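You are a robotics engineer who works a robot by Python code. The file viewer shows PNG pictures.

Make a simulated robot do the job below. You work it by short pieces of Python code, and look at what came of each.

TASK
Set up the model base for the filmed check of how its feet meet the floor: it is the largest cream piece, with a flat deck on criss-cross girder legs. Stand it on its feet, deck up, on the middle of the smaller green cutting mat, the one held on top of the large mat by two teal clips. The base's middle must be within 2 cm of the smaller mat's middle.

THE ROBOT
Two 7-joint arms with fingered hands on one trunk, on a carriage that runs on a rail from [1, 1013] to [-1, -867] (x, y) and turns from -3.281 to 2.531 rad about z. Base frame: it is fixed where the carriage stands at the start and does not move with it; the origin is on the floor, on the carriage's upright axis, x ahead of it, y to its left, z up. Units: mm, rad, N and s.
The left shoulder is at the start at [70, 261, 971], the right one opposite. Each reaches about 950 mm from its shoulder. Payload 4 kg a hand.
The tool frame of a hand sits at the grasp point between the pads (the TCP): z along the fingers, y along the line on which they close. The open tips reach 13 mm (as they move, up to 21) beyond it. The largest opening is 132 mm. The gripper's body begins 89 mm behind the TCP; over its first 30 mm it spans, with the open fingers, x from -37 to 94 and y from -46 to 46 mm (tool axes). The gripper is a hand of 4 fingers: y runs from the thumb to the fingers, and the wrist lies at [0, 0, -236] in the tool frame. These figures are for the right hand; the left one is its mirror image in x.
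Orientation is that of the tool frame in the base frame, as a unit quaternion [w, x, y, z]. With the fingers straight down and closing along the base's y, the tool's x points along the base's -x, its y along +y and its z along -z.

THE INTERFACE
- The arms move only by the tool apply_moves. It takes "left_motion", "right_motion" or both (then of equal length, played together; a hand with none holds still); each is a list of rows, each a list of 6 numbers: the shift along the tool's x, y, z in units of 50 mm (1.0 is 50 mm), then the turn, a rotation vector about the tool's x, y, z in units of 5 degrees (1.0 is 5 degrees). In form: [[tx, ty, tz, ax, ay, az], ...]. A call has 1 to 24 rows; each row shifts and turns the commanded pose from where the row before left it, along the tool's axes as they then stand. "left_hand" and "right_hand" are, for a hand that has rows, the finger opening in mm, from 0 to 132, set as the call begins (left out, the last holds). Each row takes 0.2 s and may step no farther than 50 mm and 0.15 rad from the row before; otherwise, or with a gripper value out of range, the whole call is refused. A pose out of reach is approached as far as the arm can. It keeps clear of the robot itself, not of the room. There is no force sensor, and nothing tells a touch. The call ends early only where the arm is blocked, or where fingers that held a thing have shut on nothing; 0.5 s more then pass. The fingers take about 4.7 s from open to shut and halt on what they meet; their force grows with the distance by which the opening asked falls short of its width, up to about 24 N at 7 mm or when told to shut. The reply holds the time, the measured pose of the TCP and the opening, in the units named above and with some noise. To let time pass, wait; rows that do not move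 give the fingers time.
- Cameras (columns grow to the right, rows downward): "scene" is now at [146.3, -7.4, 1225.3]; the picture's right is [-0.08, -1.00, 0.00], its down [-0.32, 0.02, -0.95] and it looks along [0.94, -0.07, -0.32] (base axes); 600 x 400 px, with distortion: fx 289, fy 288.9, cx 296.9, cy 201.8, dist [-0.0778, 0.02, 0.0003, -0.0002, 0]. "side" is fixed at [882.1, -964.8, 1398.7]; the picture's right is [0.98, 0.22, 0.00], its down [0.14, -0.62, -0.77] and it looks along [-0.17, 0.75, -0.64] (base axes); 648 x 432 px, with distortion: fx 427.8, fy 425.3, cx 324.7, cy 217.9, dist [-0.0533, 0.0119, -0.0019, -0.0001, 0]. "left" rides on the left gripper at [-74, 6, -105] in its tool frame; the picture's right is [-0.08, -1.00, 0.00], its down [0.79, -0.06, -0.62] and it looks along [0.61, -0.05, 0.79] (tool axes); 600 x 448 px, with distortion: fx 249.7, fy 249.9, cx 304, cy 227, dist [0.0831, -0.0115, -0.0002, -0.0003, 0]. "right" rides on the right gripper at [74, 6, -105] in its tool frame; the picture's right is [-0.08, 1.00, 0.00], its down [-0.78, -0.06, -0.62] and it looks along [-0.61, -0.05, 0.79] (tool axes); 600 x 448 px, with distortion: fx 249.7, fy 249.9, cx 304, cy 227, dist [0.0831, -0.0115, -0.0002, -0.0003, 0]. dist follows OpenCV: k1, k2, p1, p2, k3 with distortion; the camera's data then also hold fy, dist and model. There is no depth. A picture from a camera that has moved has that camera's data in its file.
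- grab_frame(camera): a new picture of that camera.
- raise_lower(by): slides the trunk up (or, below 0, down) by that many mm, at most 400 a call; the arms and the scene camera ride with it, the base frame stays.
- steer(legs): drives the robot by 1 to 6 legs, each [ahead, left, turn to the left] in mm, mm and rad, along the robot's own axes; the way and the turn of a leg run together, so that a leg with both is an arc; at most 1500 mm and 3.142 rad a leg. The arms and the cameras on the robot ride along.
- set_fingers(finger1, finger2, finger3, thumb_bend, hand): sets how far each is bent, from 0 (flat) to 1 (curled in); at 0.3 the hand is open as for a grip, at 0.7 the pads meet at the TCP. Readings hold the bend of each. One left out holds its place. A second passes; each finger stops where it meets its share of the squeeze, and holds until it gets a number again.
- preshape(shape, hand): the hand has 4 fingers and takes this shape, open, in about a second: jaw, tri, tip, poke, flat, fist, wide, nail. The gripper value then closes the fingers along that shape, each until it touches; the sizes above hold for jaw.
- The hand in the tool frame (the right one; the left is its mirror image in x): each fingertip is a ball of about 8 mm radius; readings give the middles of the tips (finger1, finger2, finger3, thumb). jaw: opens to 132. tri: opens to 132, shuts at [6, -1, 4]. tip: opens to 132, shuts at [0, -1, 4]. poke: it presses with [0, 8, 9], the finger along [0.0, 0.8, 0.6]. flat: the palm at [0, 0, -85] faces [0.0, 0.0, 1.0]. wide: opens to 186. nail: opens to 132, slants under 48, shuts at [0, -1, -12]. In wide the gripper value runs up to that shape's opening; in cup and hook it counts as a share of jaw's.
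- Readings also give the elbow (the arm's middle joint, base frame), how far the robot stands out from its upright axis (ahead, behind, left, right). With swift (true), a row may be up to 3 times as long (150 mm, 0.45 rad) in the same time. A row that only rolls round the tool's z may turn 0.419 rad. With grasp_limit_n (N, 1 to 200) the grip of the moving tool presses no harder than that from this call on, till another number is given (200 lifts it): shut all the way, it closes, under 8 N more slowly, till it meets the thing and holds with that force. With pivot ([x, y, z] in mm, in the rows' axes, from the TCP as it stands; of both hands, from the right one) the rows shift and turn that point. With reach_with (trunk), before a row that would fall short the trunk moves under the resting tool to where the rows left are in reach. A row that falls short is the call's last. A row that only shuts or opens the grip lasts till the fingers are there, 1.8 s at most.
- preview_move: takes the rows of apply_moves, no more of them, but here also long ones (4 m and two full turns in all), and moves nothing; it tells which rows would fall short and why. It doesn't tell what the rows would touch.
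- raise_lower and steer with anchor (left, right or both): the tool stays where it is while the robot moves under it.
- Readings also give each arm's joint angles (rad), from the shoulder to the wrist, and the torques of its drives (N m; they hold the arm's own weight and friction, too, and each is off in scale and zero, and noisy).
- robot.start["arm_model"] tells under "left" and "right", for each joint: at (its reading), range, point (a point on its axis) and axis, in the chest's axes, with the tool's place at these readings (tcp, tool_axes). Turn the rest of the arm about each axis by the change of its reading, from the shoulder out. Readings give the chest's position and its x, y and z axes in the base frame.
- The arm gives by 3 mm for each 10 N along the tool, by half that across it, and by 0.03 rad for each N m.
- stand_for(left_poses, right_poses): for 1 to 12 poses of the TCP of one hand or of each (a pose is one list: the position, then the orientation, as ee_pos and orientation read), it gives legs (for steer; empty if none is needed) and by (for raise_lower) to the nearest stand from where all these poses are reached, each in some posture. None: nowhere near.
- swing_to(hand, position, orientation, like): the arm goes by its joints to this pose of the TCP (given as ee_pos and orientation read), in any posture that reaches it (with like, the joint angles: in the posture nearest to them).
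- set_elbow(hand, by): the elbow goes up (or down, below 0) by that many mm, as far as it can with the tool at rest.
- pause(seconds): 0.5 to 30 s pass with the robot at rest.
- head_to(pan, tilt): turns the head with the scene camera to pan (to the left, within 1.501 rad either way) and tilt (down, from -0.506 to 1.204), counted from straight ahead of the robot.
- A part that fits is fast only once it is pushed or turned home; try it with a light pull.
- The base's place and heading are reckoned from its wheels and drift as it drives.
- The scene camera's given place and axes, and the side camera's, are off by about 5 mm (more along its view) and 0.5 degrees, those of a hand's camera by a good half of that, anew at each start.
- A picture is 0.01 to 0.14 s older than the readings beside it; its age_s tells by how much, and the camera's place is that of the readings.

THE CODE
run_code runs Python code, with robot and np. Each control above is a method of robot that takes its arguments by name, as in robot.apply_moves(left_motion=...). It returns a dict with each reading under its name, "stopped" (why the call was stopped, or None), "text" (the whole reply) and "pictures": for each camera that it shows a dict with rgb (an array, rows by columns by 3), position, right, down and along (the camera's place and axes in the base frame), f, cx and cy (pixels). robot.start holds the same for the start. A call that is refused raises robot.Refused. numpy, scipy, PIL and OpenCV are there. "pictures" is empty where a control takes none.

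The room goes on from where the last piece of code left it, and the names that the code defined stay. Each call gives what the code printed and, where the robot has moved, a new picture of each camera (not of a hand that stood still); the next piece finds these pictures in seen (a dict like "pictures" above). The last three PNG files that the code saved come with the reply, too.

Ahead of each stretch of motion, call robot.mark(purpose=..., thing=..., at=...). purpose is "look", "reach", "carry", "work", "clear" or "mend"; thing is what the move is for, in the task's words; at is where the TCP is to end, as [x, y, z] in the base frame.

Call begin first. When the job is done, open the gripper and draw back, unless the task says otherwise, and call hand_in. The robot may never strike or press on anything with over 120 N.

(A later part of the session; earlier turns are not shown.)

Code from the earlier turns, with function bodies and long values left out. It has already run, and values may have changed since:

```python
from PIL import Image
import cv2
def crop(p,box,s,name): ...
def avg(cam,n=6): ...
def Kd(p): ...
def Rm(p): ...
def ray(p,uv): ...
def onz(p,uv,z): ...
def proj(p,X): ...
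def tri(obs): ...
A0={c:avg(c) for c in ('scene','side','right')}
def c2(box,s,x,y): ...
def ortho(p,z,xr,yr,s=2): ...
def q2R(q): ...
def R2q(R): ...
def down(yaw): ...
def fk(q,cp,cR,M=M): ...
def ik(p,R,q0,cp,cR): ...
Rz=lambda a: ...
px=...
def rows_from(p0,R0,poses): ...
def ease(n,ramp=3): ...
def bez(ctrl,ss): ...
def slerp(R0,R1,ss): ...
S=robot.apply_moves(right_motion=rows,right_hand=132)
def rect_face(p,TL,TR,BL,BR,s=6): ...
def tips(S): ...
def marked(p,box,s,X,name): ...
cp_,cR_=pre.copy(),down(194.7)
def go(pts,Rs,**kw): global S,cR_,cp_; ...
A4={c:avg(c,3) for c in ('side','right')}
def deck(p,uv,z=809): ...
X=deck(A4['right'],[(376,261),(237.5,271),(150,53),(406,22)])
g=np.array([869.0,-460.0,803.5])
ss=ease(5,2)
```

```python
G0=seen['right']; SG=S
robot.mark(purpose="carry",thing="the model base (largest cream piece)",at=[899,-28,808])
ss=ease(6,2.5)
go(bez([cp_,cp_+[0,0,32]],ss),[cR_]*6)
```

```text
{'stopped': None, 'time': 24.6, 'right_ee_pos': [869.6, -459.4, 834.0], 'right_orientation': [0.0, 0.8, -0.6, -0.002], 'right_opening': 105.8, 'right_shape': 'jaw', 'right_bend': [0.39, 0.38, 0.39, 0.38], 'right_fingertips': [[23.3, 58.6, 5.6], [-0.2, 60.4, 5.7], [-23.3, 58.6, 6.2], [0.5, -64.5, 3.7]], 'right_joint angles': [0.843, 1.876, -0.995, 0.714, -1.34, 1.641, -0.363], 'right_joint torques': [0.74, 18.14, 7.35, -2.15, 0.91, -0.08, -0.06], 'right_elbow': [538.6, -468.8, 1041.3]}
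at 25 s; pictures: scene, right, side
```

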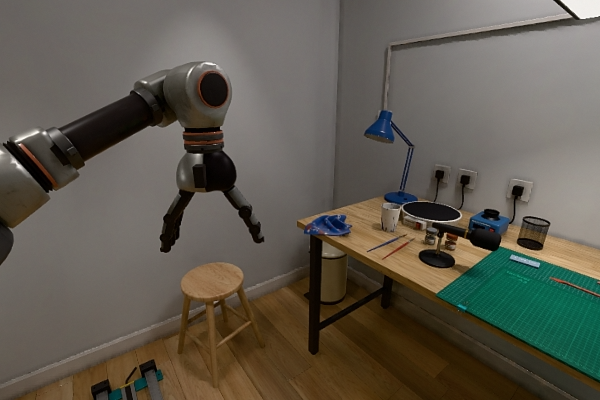

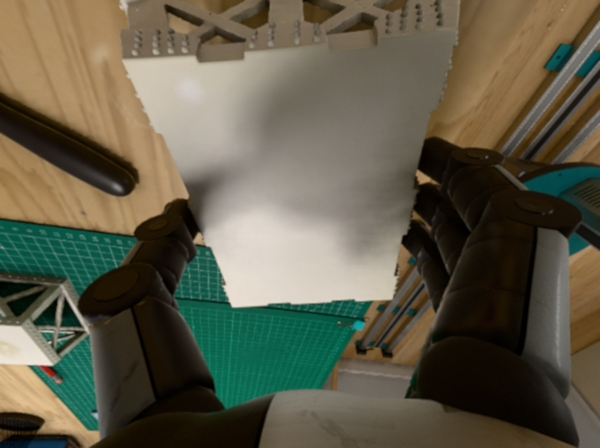

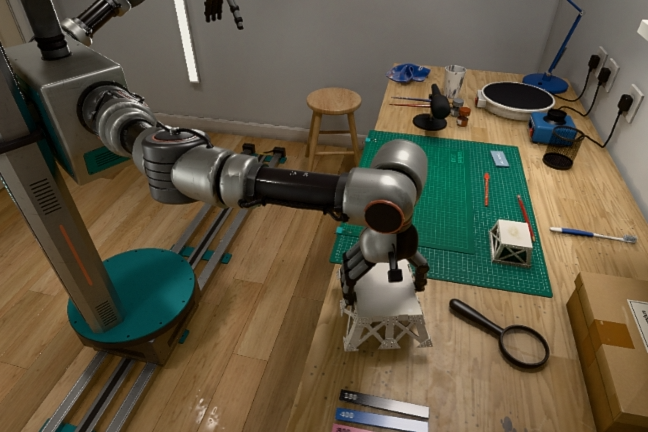

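```python
t=np.array([899,-28.5,824.])
ss=ease(18,4)
pts=bez([cp_,[875,-380,852],[899,-60,856],t],ss); Rs=slerp(cR_,down(180),ss)
pv=robot.preview_move(right_motion=rows_from(cp_,cR_,list(zip(pts,Rs))+[([899,-28.5,806],down(180))]))
print(pv['text'])
if 'every row is in reach' in pv['text']:
    go(pts,Rs)
```

```text
every row is in reach
right fingertips at the last pose, as now bent (base frame): [[839.0, -52.0, 800.0], [837.0, -29.0, 800.0], [839.0, -6.0, 800.0], [963.0, -29.0, 802.0]]
{'stopped': None, 'time': 28.6, 'right_ee_pos': [898.1, -28.8, 823.3], 'right_orientation': [0.003, 0.708, -0.706, -0.002], 'right_opening': 105.1, 'right_shape': 'jaw', 'right_bend': [0.39, 0.38, 0.39, 0.38], 'right_fingertips': [[22.9, 58.0, 6.1], [-0.2, 60.4, 5.7], [-22.6, 58.4, 5.2], [0.2, -64.2, 3.4]], 'right_joint angles': [-1.002, 2.203, 0.382, 0.607, -0.803, 1.484, 0.44], 'right_joint torques': [19.91, 11.74, 5.56, -5.23, 0.89, -0.08, 0.03], 'right_elbow': [618.4, -210.8, 1070.4]}
at 29 s; pictures: scene, right, side
```

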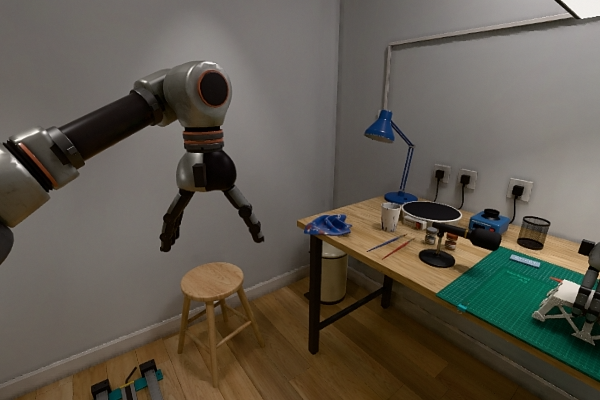

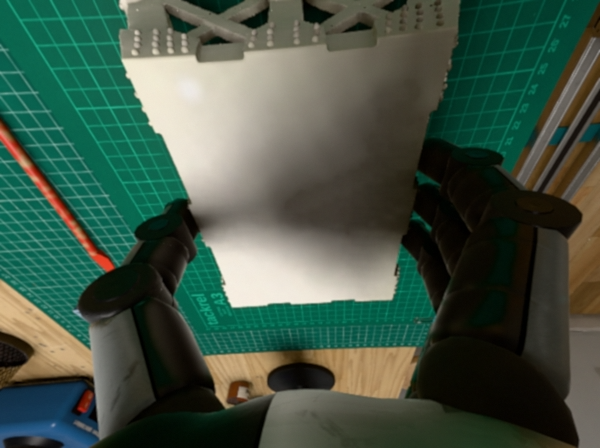

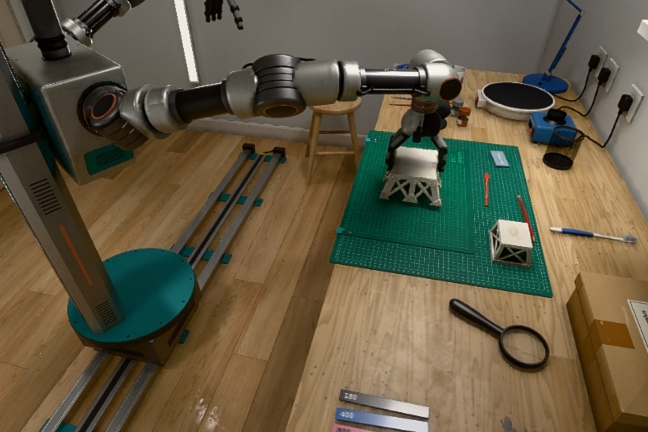

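```python
A5={c:avg(c,4) for c in ('side','right')}
zd=809+(S['right_ee_pos'][2]-803.2)-0.7
X=deck(A5['right'],[(393,299),(232,307),(121,59),(459,27)],zd)
marked(A5['side'],(360,130,470,220),9,X,'a.png')
for c,n in (('side','b'),('right','c')):
    o=ortho(A5[c],753,(700,1250),(-400,300),1.6)
    o=np.clip(o*1.4,0,255).astype(np.uint8).copy()
    cv2.rectangle(o,px(750,259),px(1200,-340),(255,0,0),1); cv2.rectangle(o,px(750,198),px(1051,-252),(255,255,0),1)
    Image.fromarray(o).save(n+'.png')
```

```text
828.3999999999999 [898.  -28.3 828.4] 106.3 136.8 0.3 90.4
at 29 s; pictures: a.png, b.png, c.png
```

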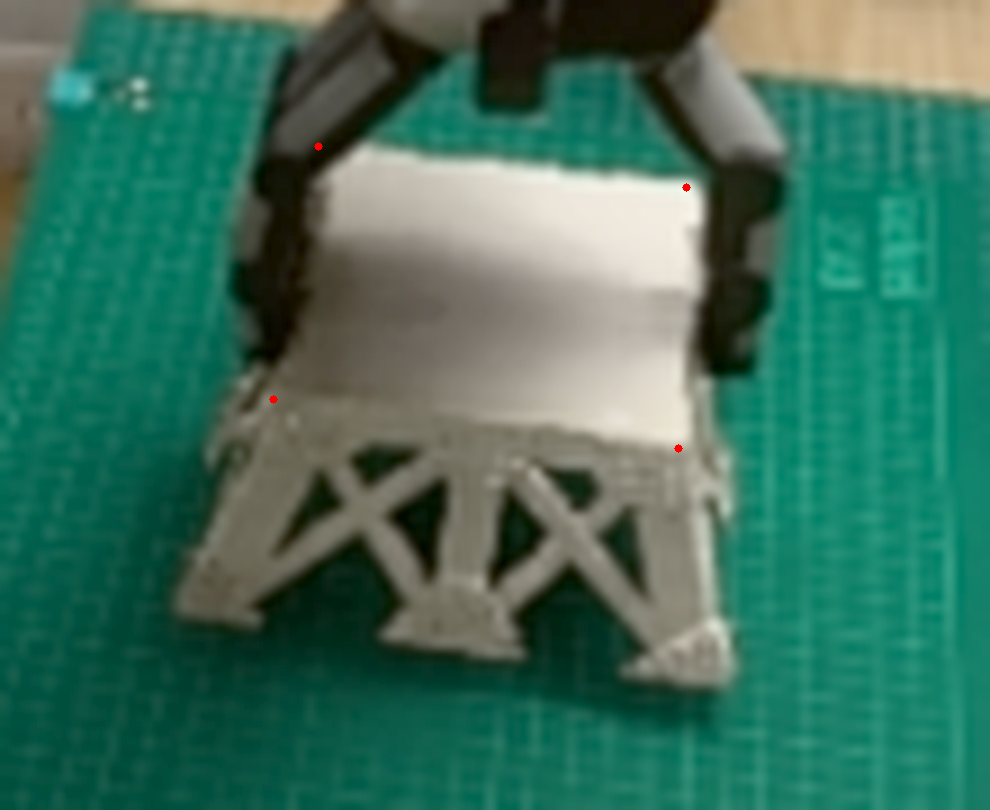

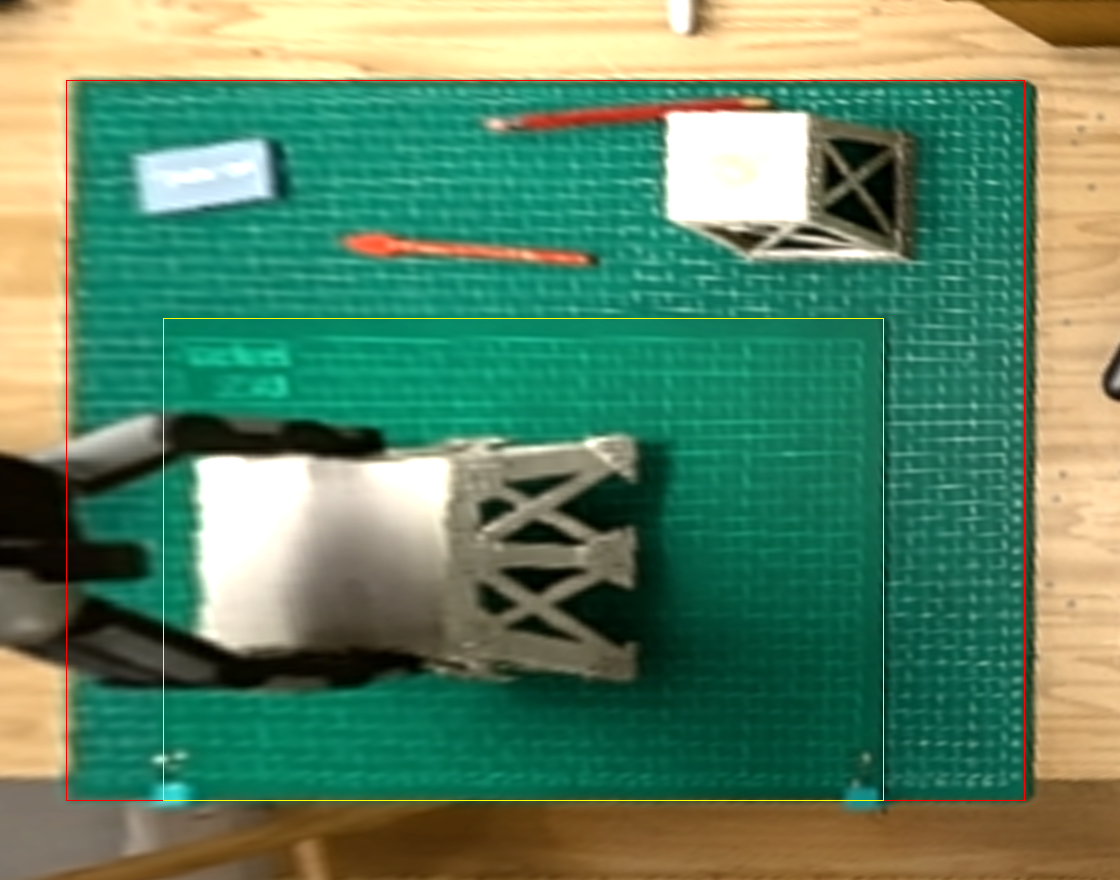

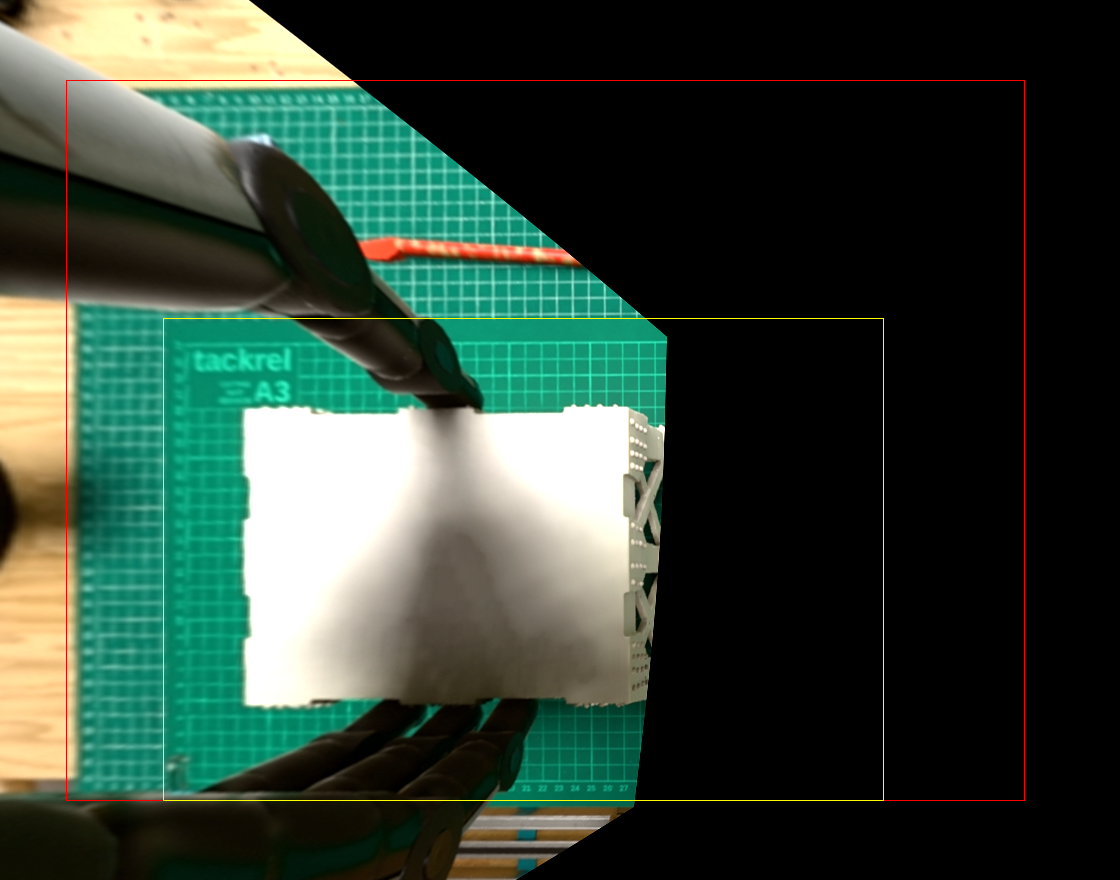

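```python
t=np.array([899,-29,807.5])
robot.mark(purpose="carry",thing="the model base (largest cream piece)",at=t.tolist())
ss=np.array([.15,.4,.64,.82,.93,1])
go(bez([cp_,t],ss),[cR_]*6)
crop(seen['side'],(360,135,470,225),9,'a.png')
```

```text
{'stopped': None, 'time': 29.9, 'right_ee_pos': [897.3, -27.4, 809.5], 'right_orientation': [0.002, 0.709, -0.705, -0.002], 'right_opening': 105.2, 'right_shape': 'jaw', 'right_bend': [0.39, 0.38, 0.39, 0.38], 'right_fingertips': [[22.9, 58.0, 6.1], [-0.2, 60.4, 5.7], [-22.6, 58.4, 5.2], [0.2, -64.2, 3.4]], 'right_joint angles': [-1.021, 2.194, 0.382, 0.623, -0.798, 1.452, 0.442], 'right_joint torques': [17.73, 10.29, 4.45, -4.34, 0.86, -0.1, -0.02], 'right_elbow': [620.8, -210.2, 1064.5]}
at 30 s; pictures: scene, right, side, a.png
```

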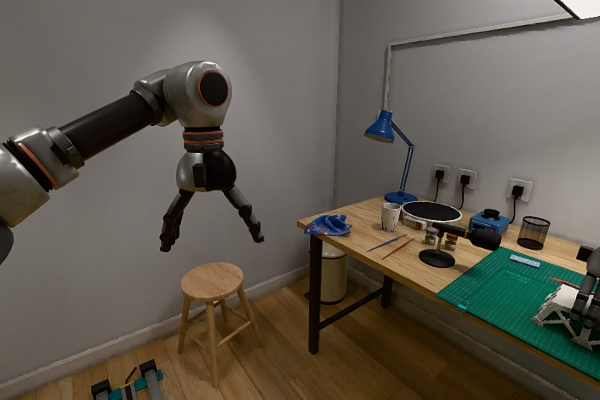

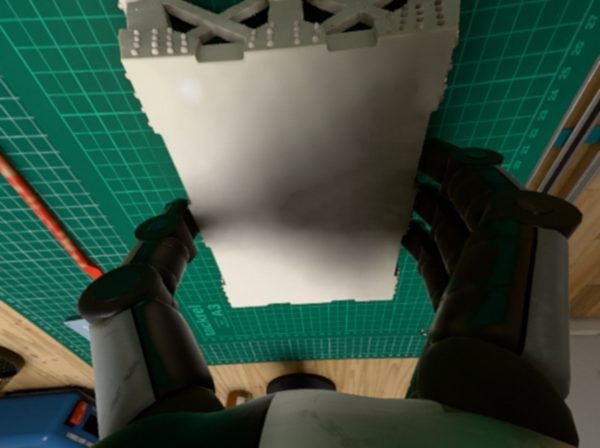

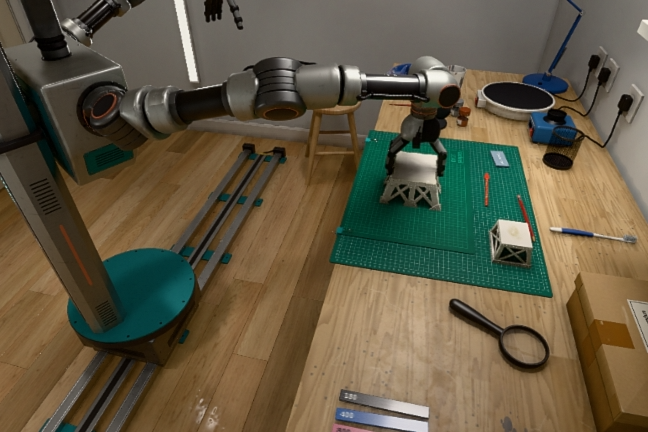

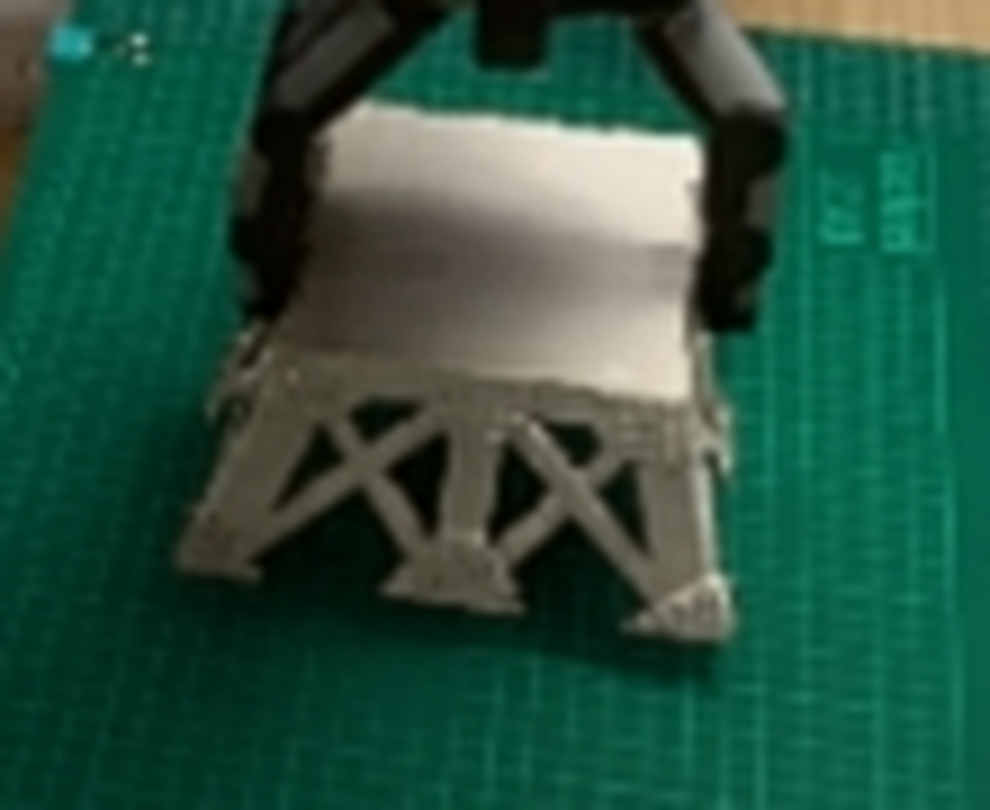

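```python
e=np.array([770,-130,960.])
ss=ease(10,3.5)
pts=bez([cp_,cp_+[0,0,90],cp_+[-20,-15,125],e],ss)
pv=robot.preview_move(right_motion=rows_from(cp_,cR_,zip(pts,[cR_]*10))); print(pv['text'],pts.round())
robot.mark(purpose="clear",thing="the model base (largest cream piece)",at=e.tolist())
go([cp_],[cR_],right_hand=132)
if S['right_opening']>127 and 'every row is in reach' in pv['text']:
    go(pts,[cR_]*10)
```

```text
every row is in reach
right fingertips at the last pose, as now bent (base frame): [[711.0, -153.0, 954.0], [708.0, -130.0, 954.0], [711.0, -107.0, 954.0], [833.0, -130.0, 956.0]] [[ 899.  -29.  815.]
 [ 898.  -29.  833.]
 [ 895.  -32.  860.]
 [ 884.  -41.  894.]
 [ 864.  -56.  919.]
 [ 838.  -76.  936.]
 [ 811.  -98.  948.]
 [ 789. -115.  955.]
 [ 776. -126.  959.]
 [ 770. -130.  960.]]
{'stopped': None, 'time': 31.3, 'right_ee_pos': [897.3, -28.4, 807.1], 'right_orientation': [0.002, 0.709, -0.705, -0.002], 'right_opening': 131.8, 'right_shape': 'jaw', 'right_bend': [0.3, 0.3, 0.3, 0.3], 'right_fingertips': [[23.0, 74.1, 5.5], [0.0, 75.3, 5.7], [-22.9, 72.8, 5.2], [0.3, -75.4, 3.9]], 'right_joint angles': [-1.023, 2.192, 0.382, 0.625, -0.798, 1.45, 0.443], 'right_joint torques': [19.08, 10.5, 5.2, -5.23, 0.85, -0.01, -0.03], 'right_elbow': [621.0, -209.2, 1061.6]}
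{'stopped': None, 'time': 33.8, 'right_ee_pos': [768.7, -129.3, 961.5], 'right_orientation': [0.001, -0.705, 0.709, 0.001], 'right_opening': 131.7, 'right_shape': 'jaw', 'right_bend': [0.3, 0.3, 0.3, 0.29], 'right_fingertips': [[23.6, 74.8, 6.7], [0.0, 75.3, 5.7], [-23.4, 74.7, 4.7], [-0.1, -76.6, 4.1]], 'right_joint angles': [-0.042, 1.943, 0.185, 1.267, -1.246, 1.803, 0.796], 'right_joint torques': [9.35, 20.43, 8.28, -2.61, 0.92, 0.06, -0.06], 'right_elbow': [571.5, -380.5, 1109.9]}
at 34 s; pictures: scene, right, side
```

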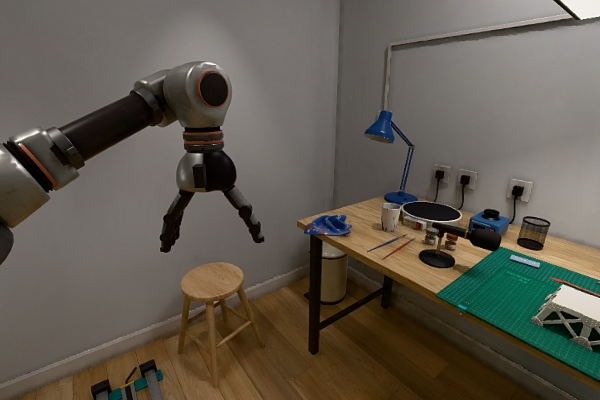

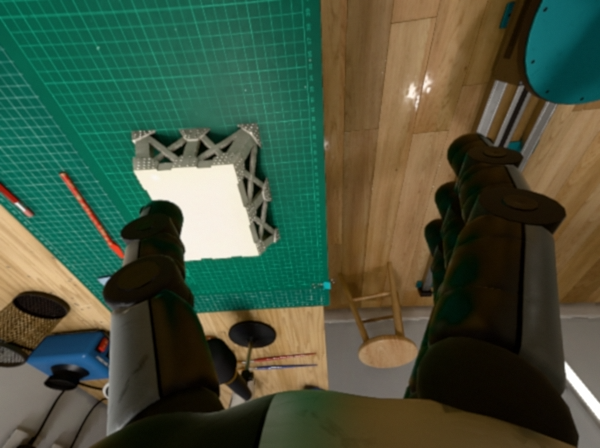

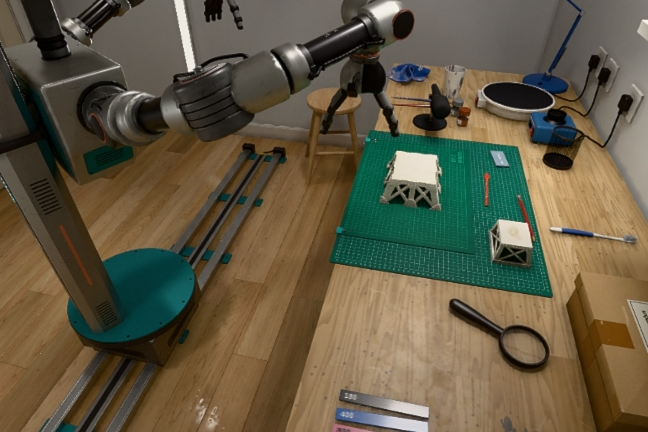

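```python
A6={c:avg(c,5) for c in ('side','right')}
o=ortho(A6['side'],814.5,(800,1000),(-130,80),3)
m=((o[...,0]>165)&(o[...,1]>155)).astype(np.uint8); m=cv2.morphologyEx(m,cv2.MORPH_OPEN,np.ones((25,25),np.uint8))
ii,jj=np.nonzero(m); print('deck centre (side)',1000-ii.mean()/3,80-jj.mean()/3,np.ptp(ii)/3,np.ptp(jj)/3)
F=[onz(A6['right'],u,753.5) for u in ((132,130),(258,123),(279,238))]; print(np.round(F,1),(F[0]+F[2])/2)
o=np.clip(ortho(A6['right'],753.5,(700,1250),(-400,300),1.6)*1.3,0,255).astype(np.uint8).copy()
cv2.rectangle(o,px(750,198),px(1051,-252),(255,255,0),1); cv2.rectangle(o,px(900-73,-27.5+90.5),px(900+73,-27.5-90.5),(255,0,0),1)
Image.fromarray(o).save('a.png')
d=np.abs(A6['side']['rgb'].astype(int)-A0['side']['rgb']).clip(0,85)*3
Image.fromarray(np.hstack([A6['side']['rgb'],d.astype(np.uint8)])).save('b.png')
```

```text
deck centre (side) 902.7923892549312 -28.037525381236534 109.33333333333333 137.33333333333334
[[ 973.1 -120.5  753.5]
 [ 824.7 -119.7  753.5]
 [ 825.9   60.   753.5]] [899.46554014 -30.2536377  753.5       ]
at 34 s; pictures: a.png, b.png
```

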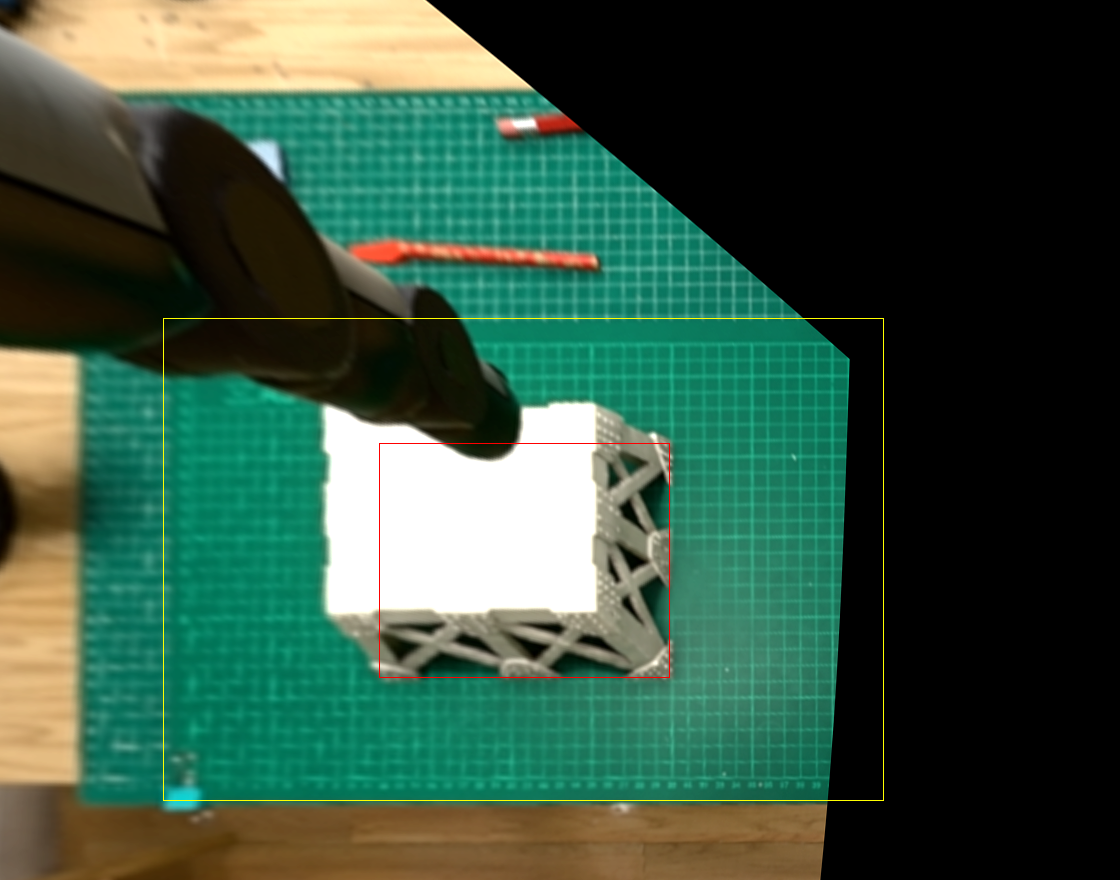

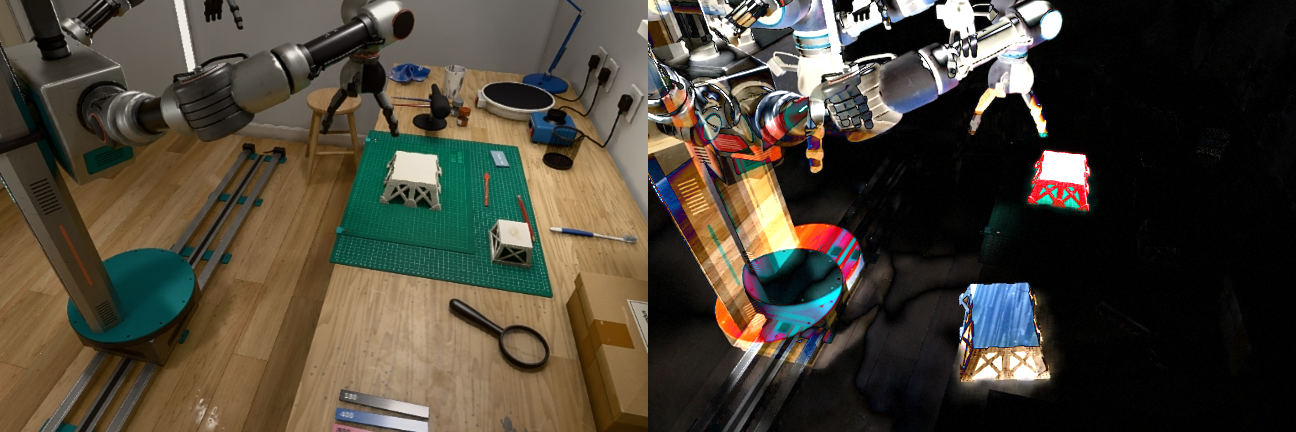

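Request:
hand_in()

```text
Handed in.
```

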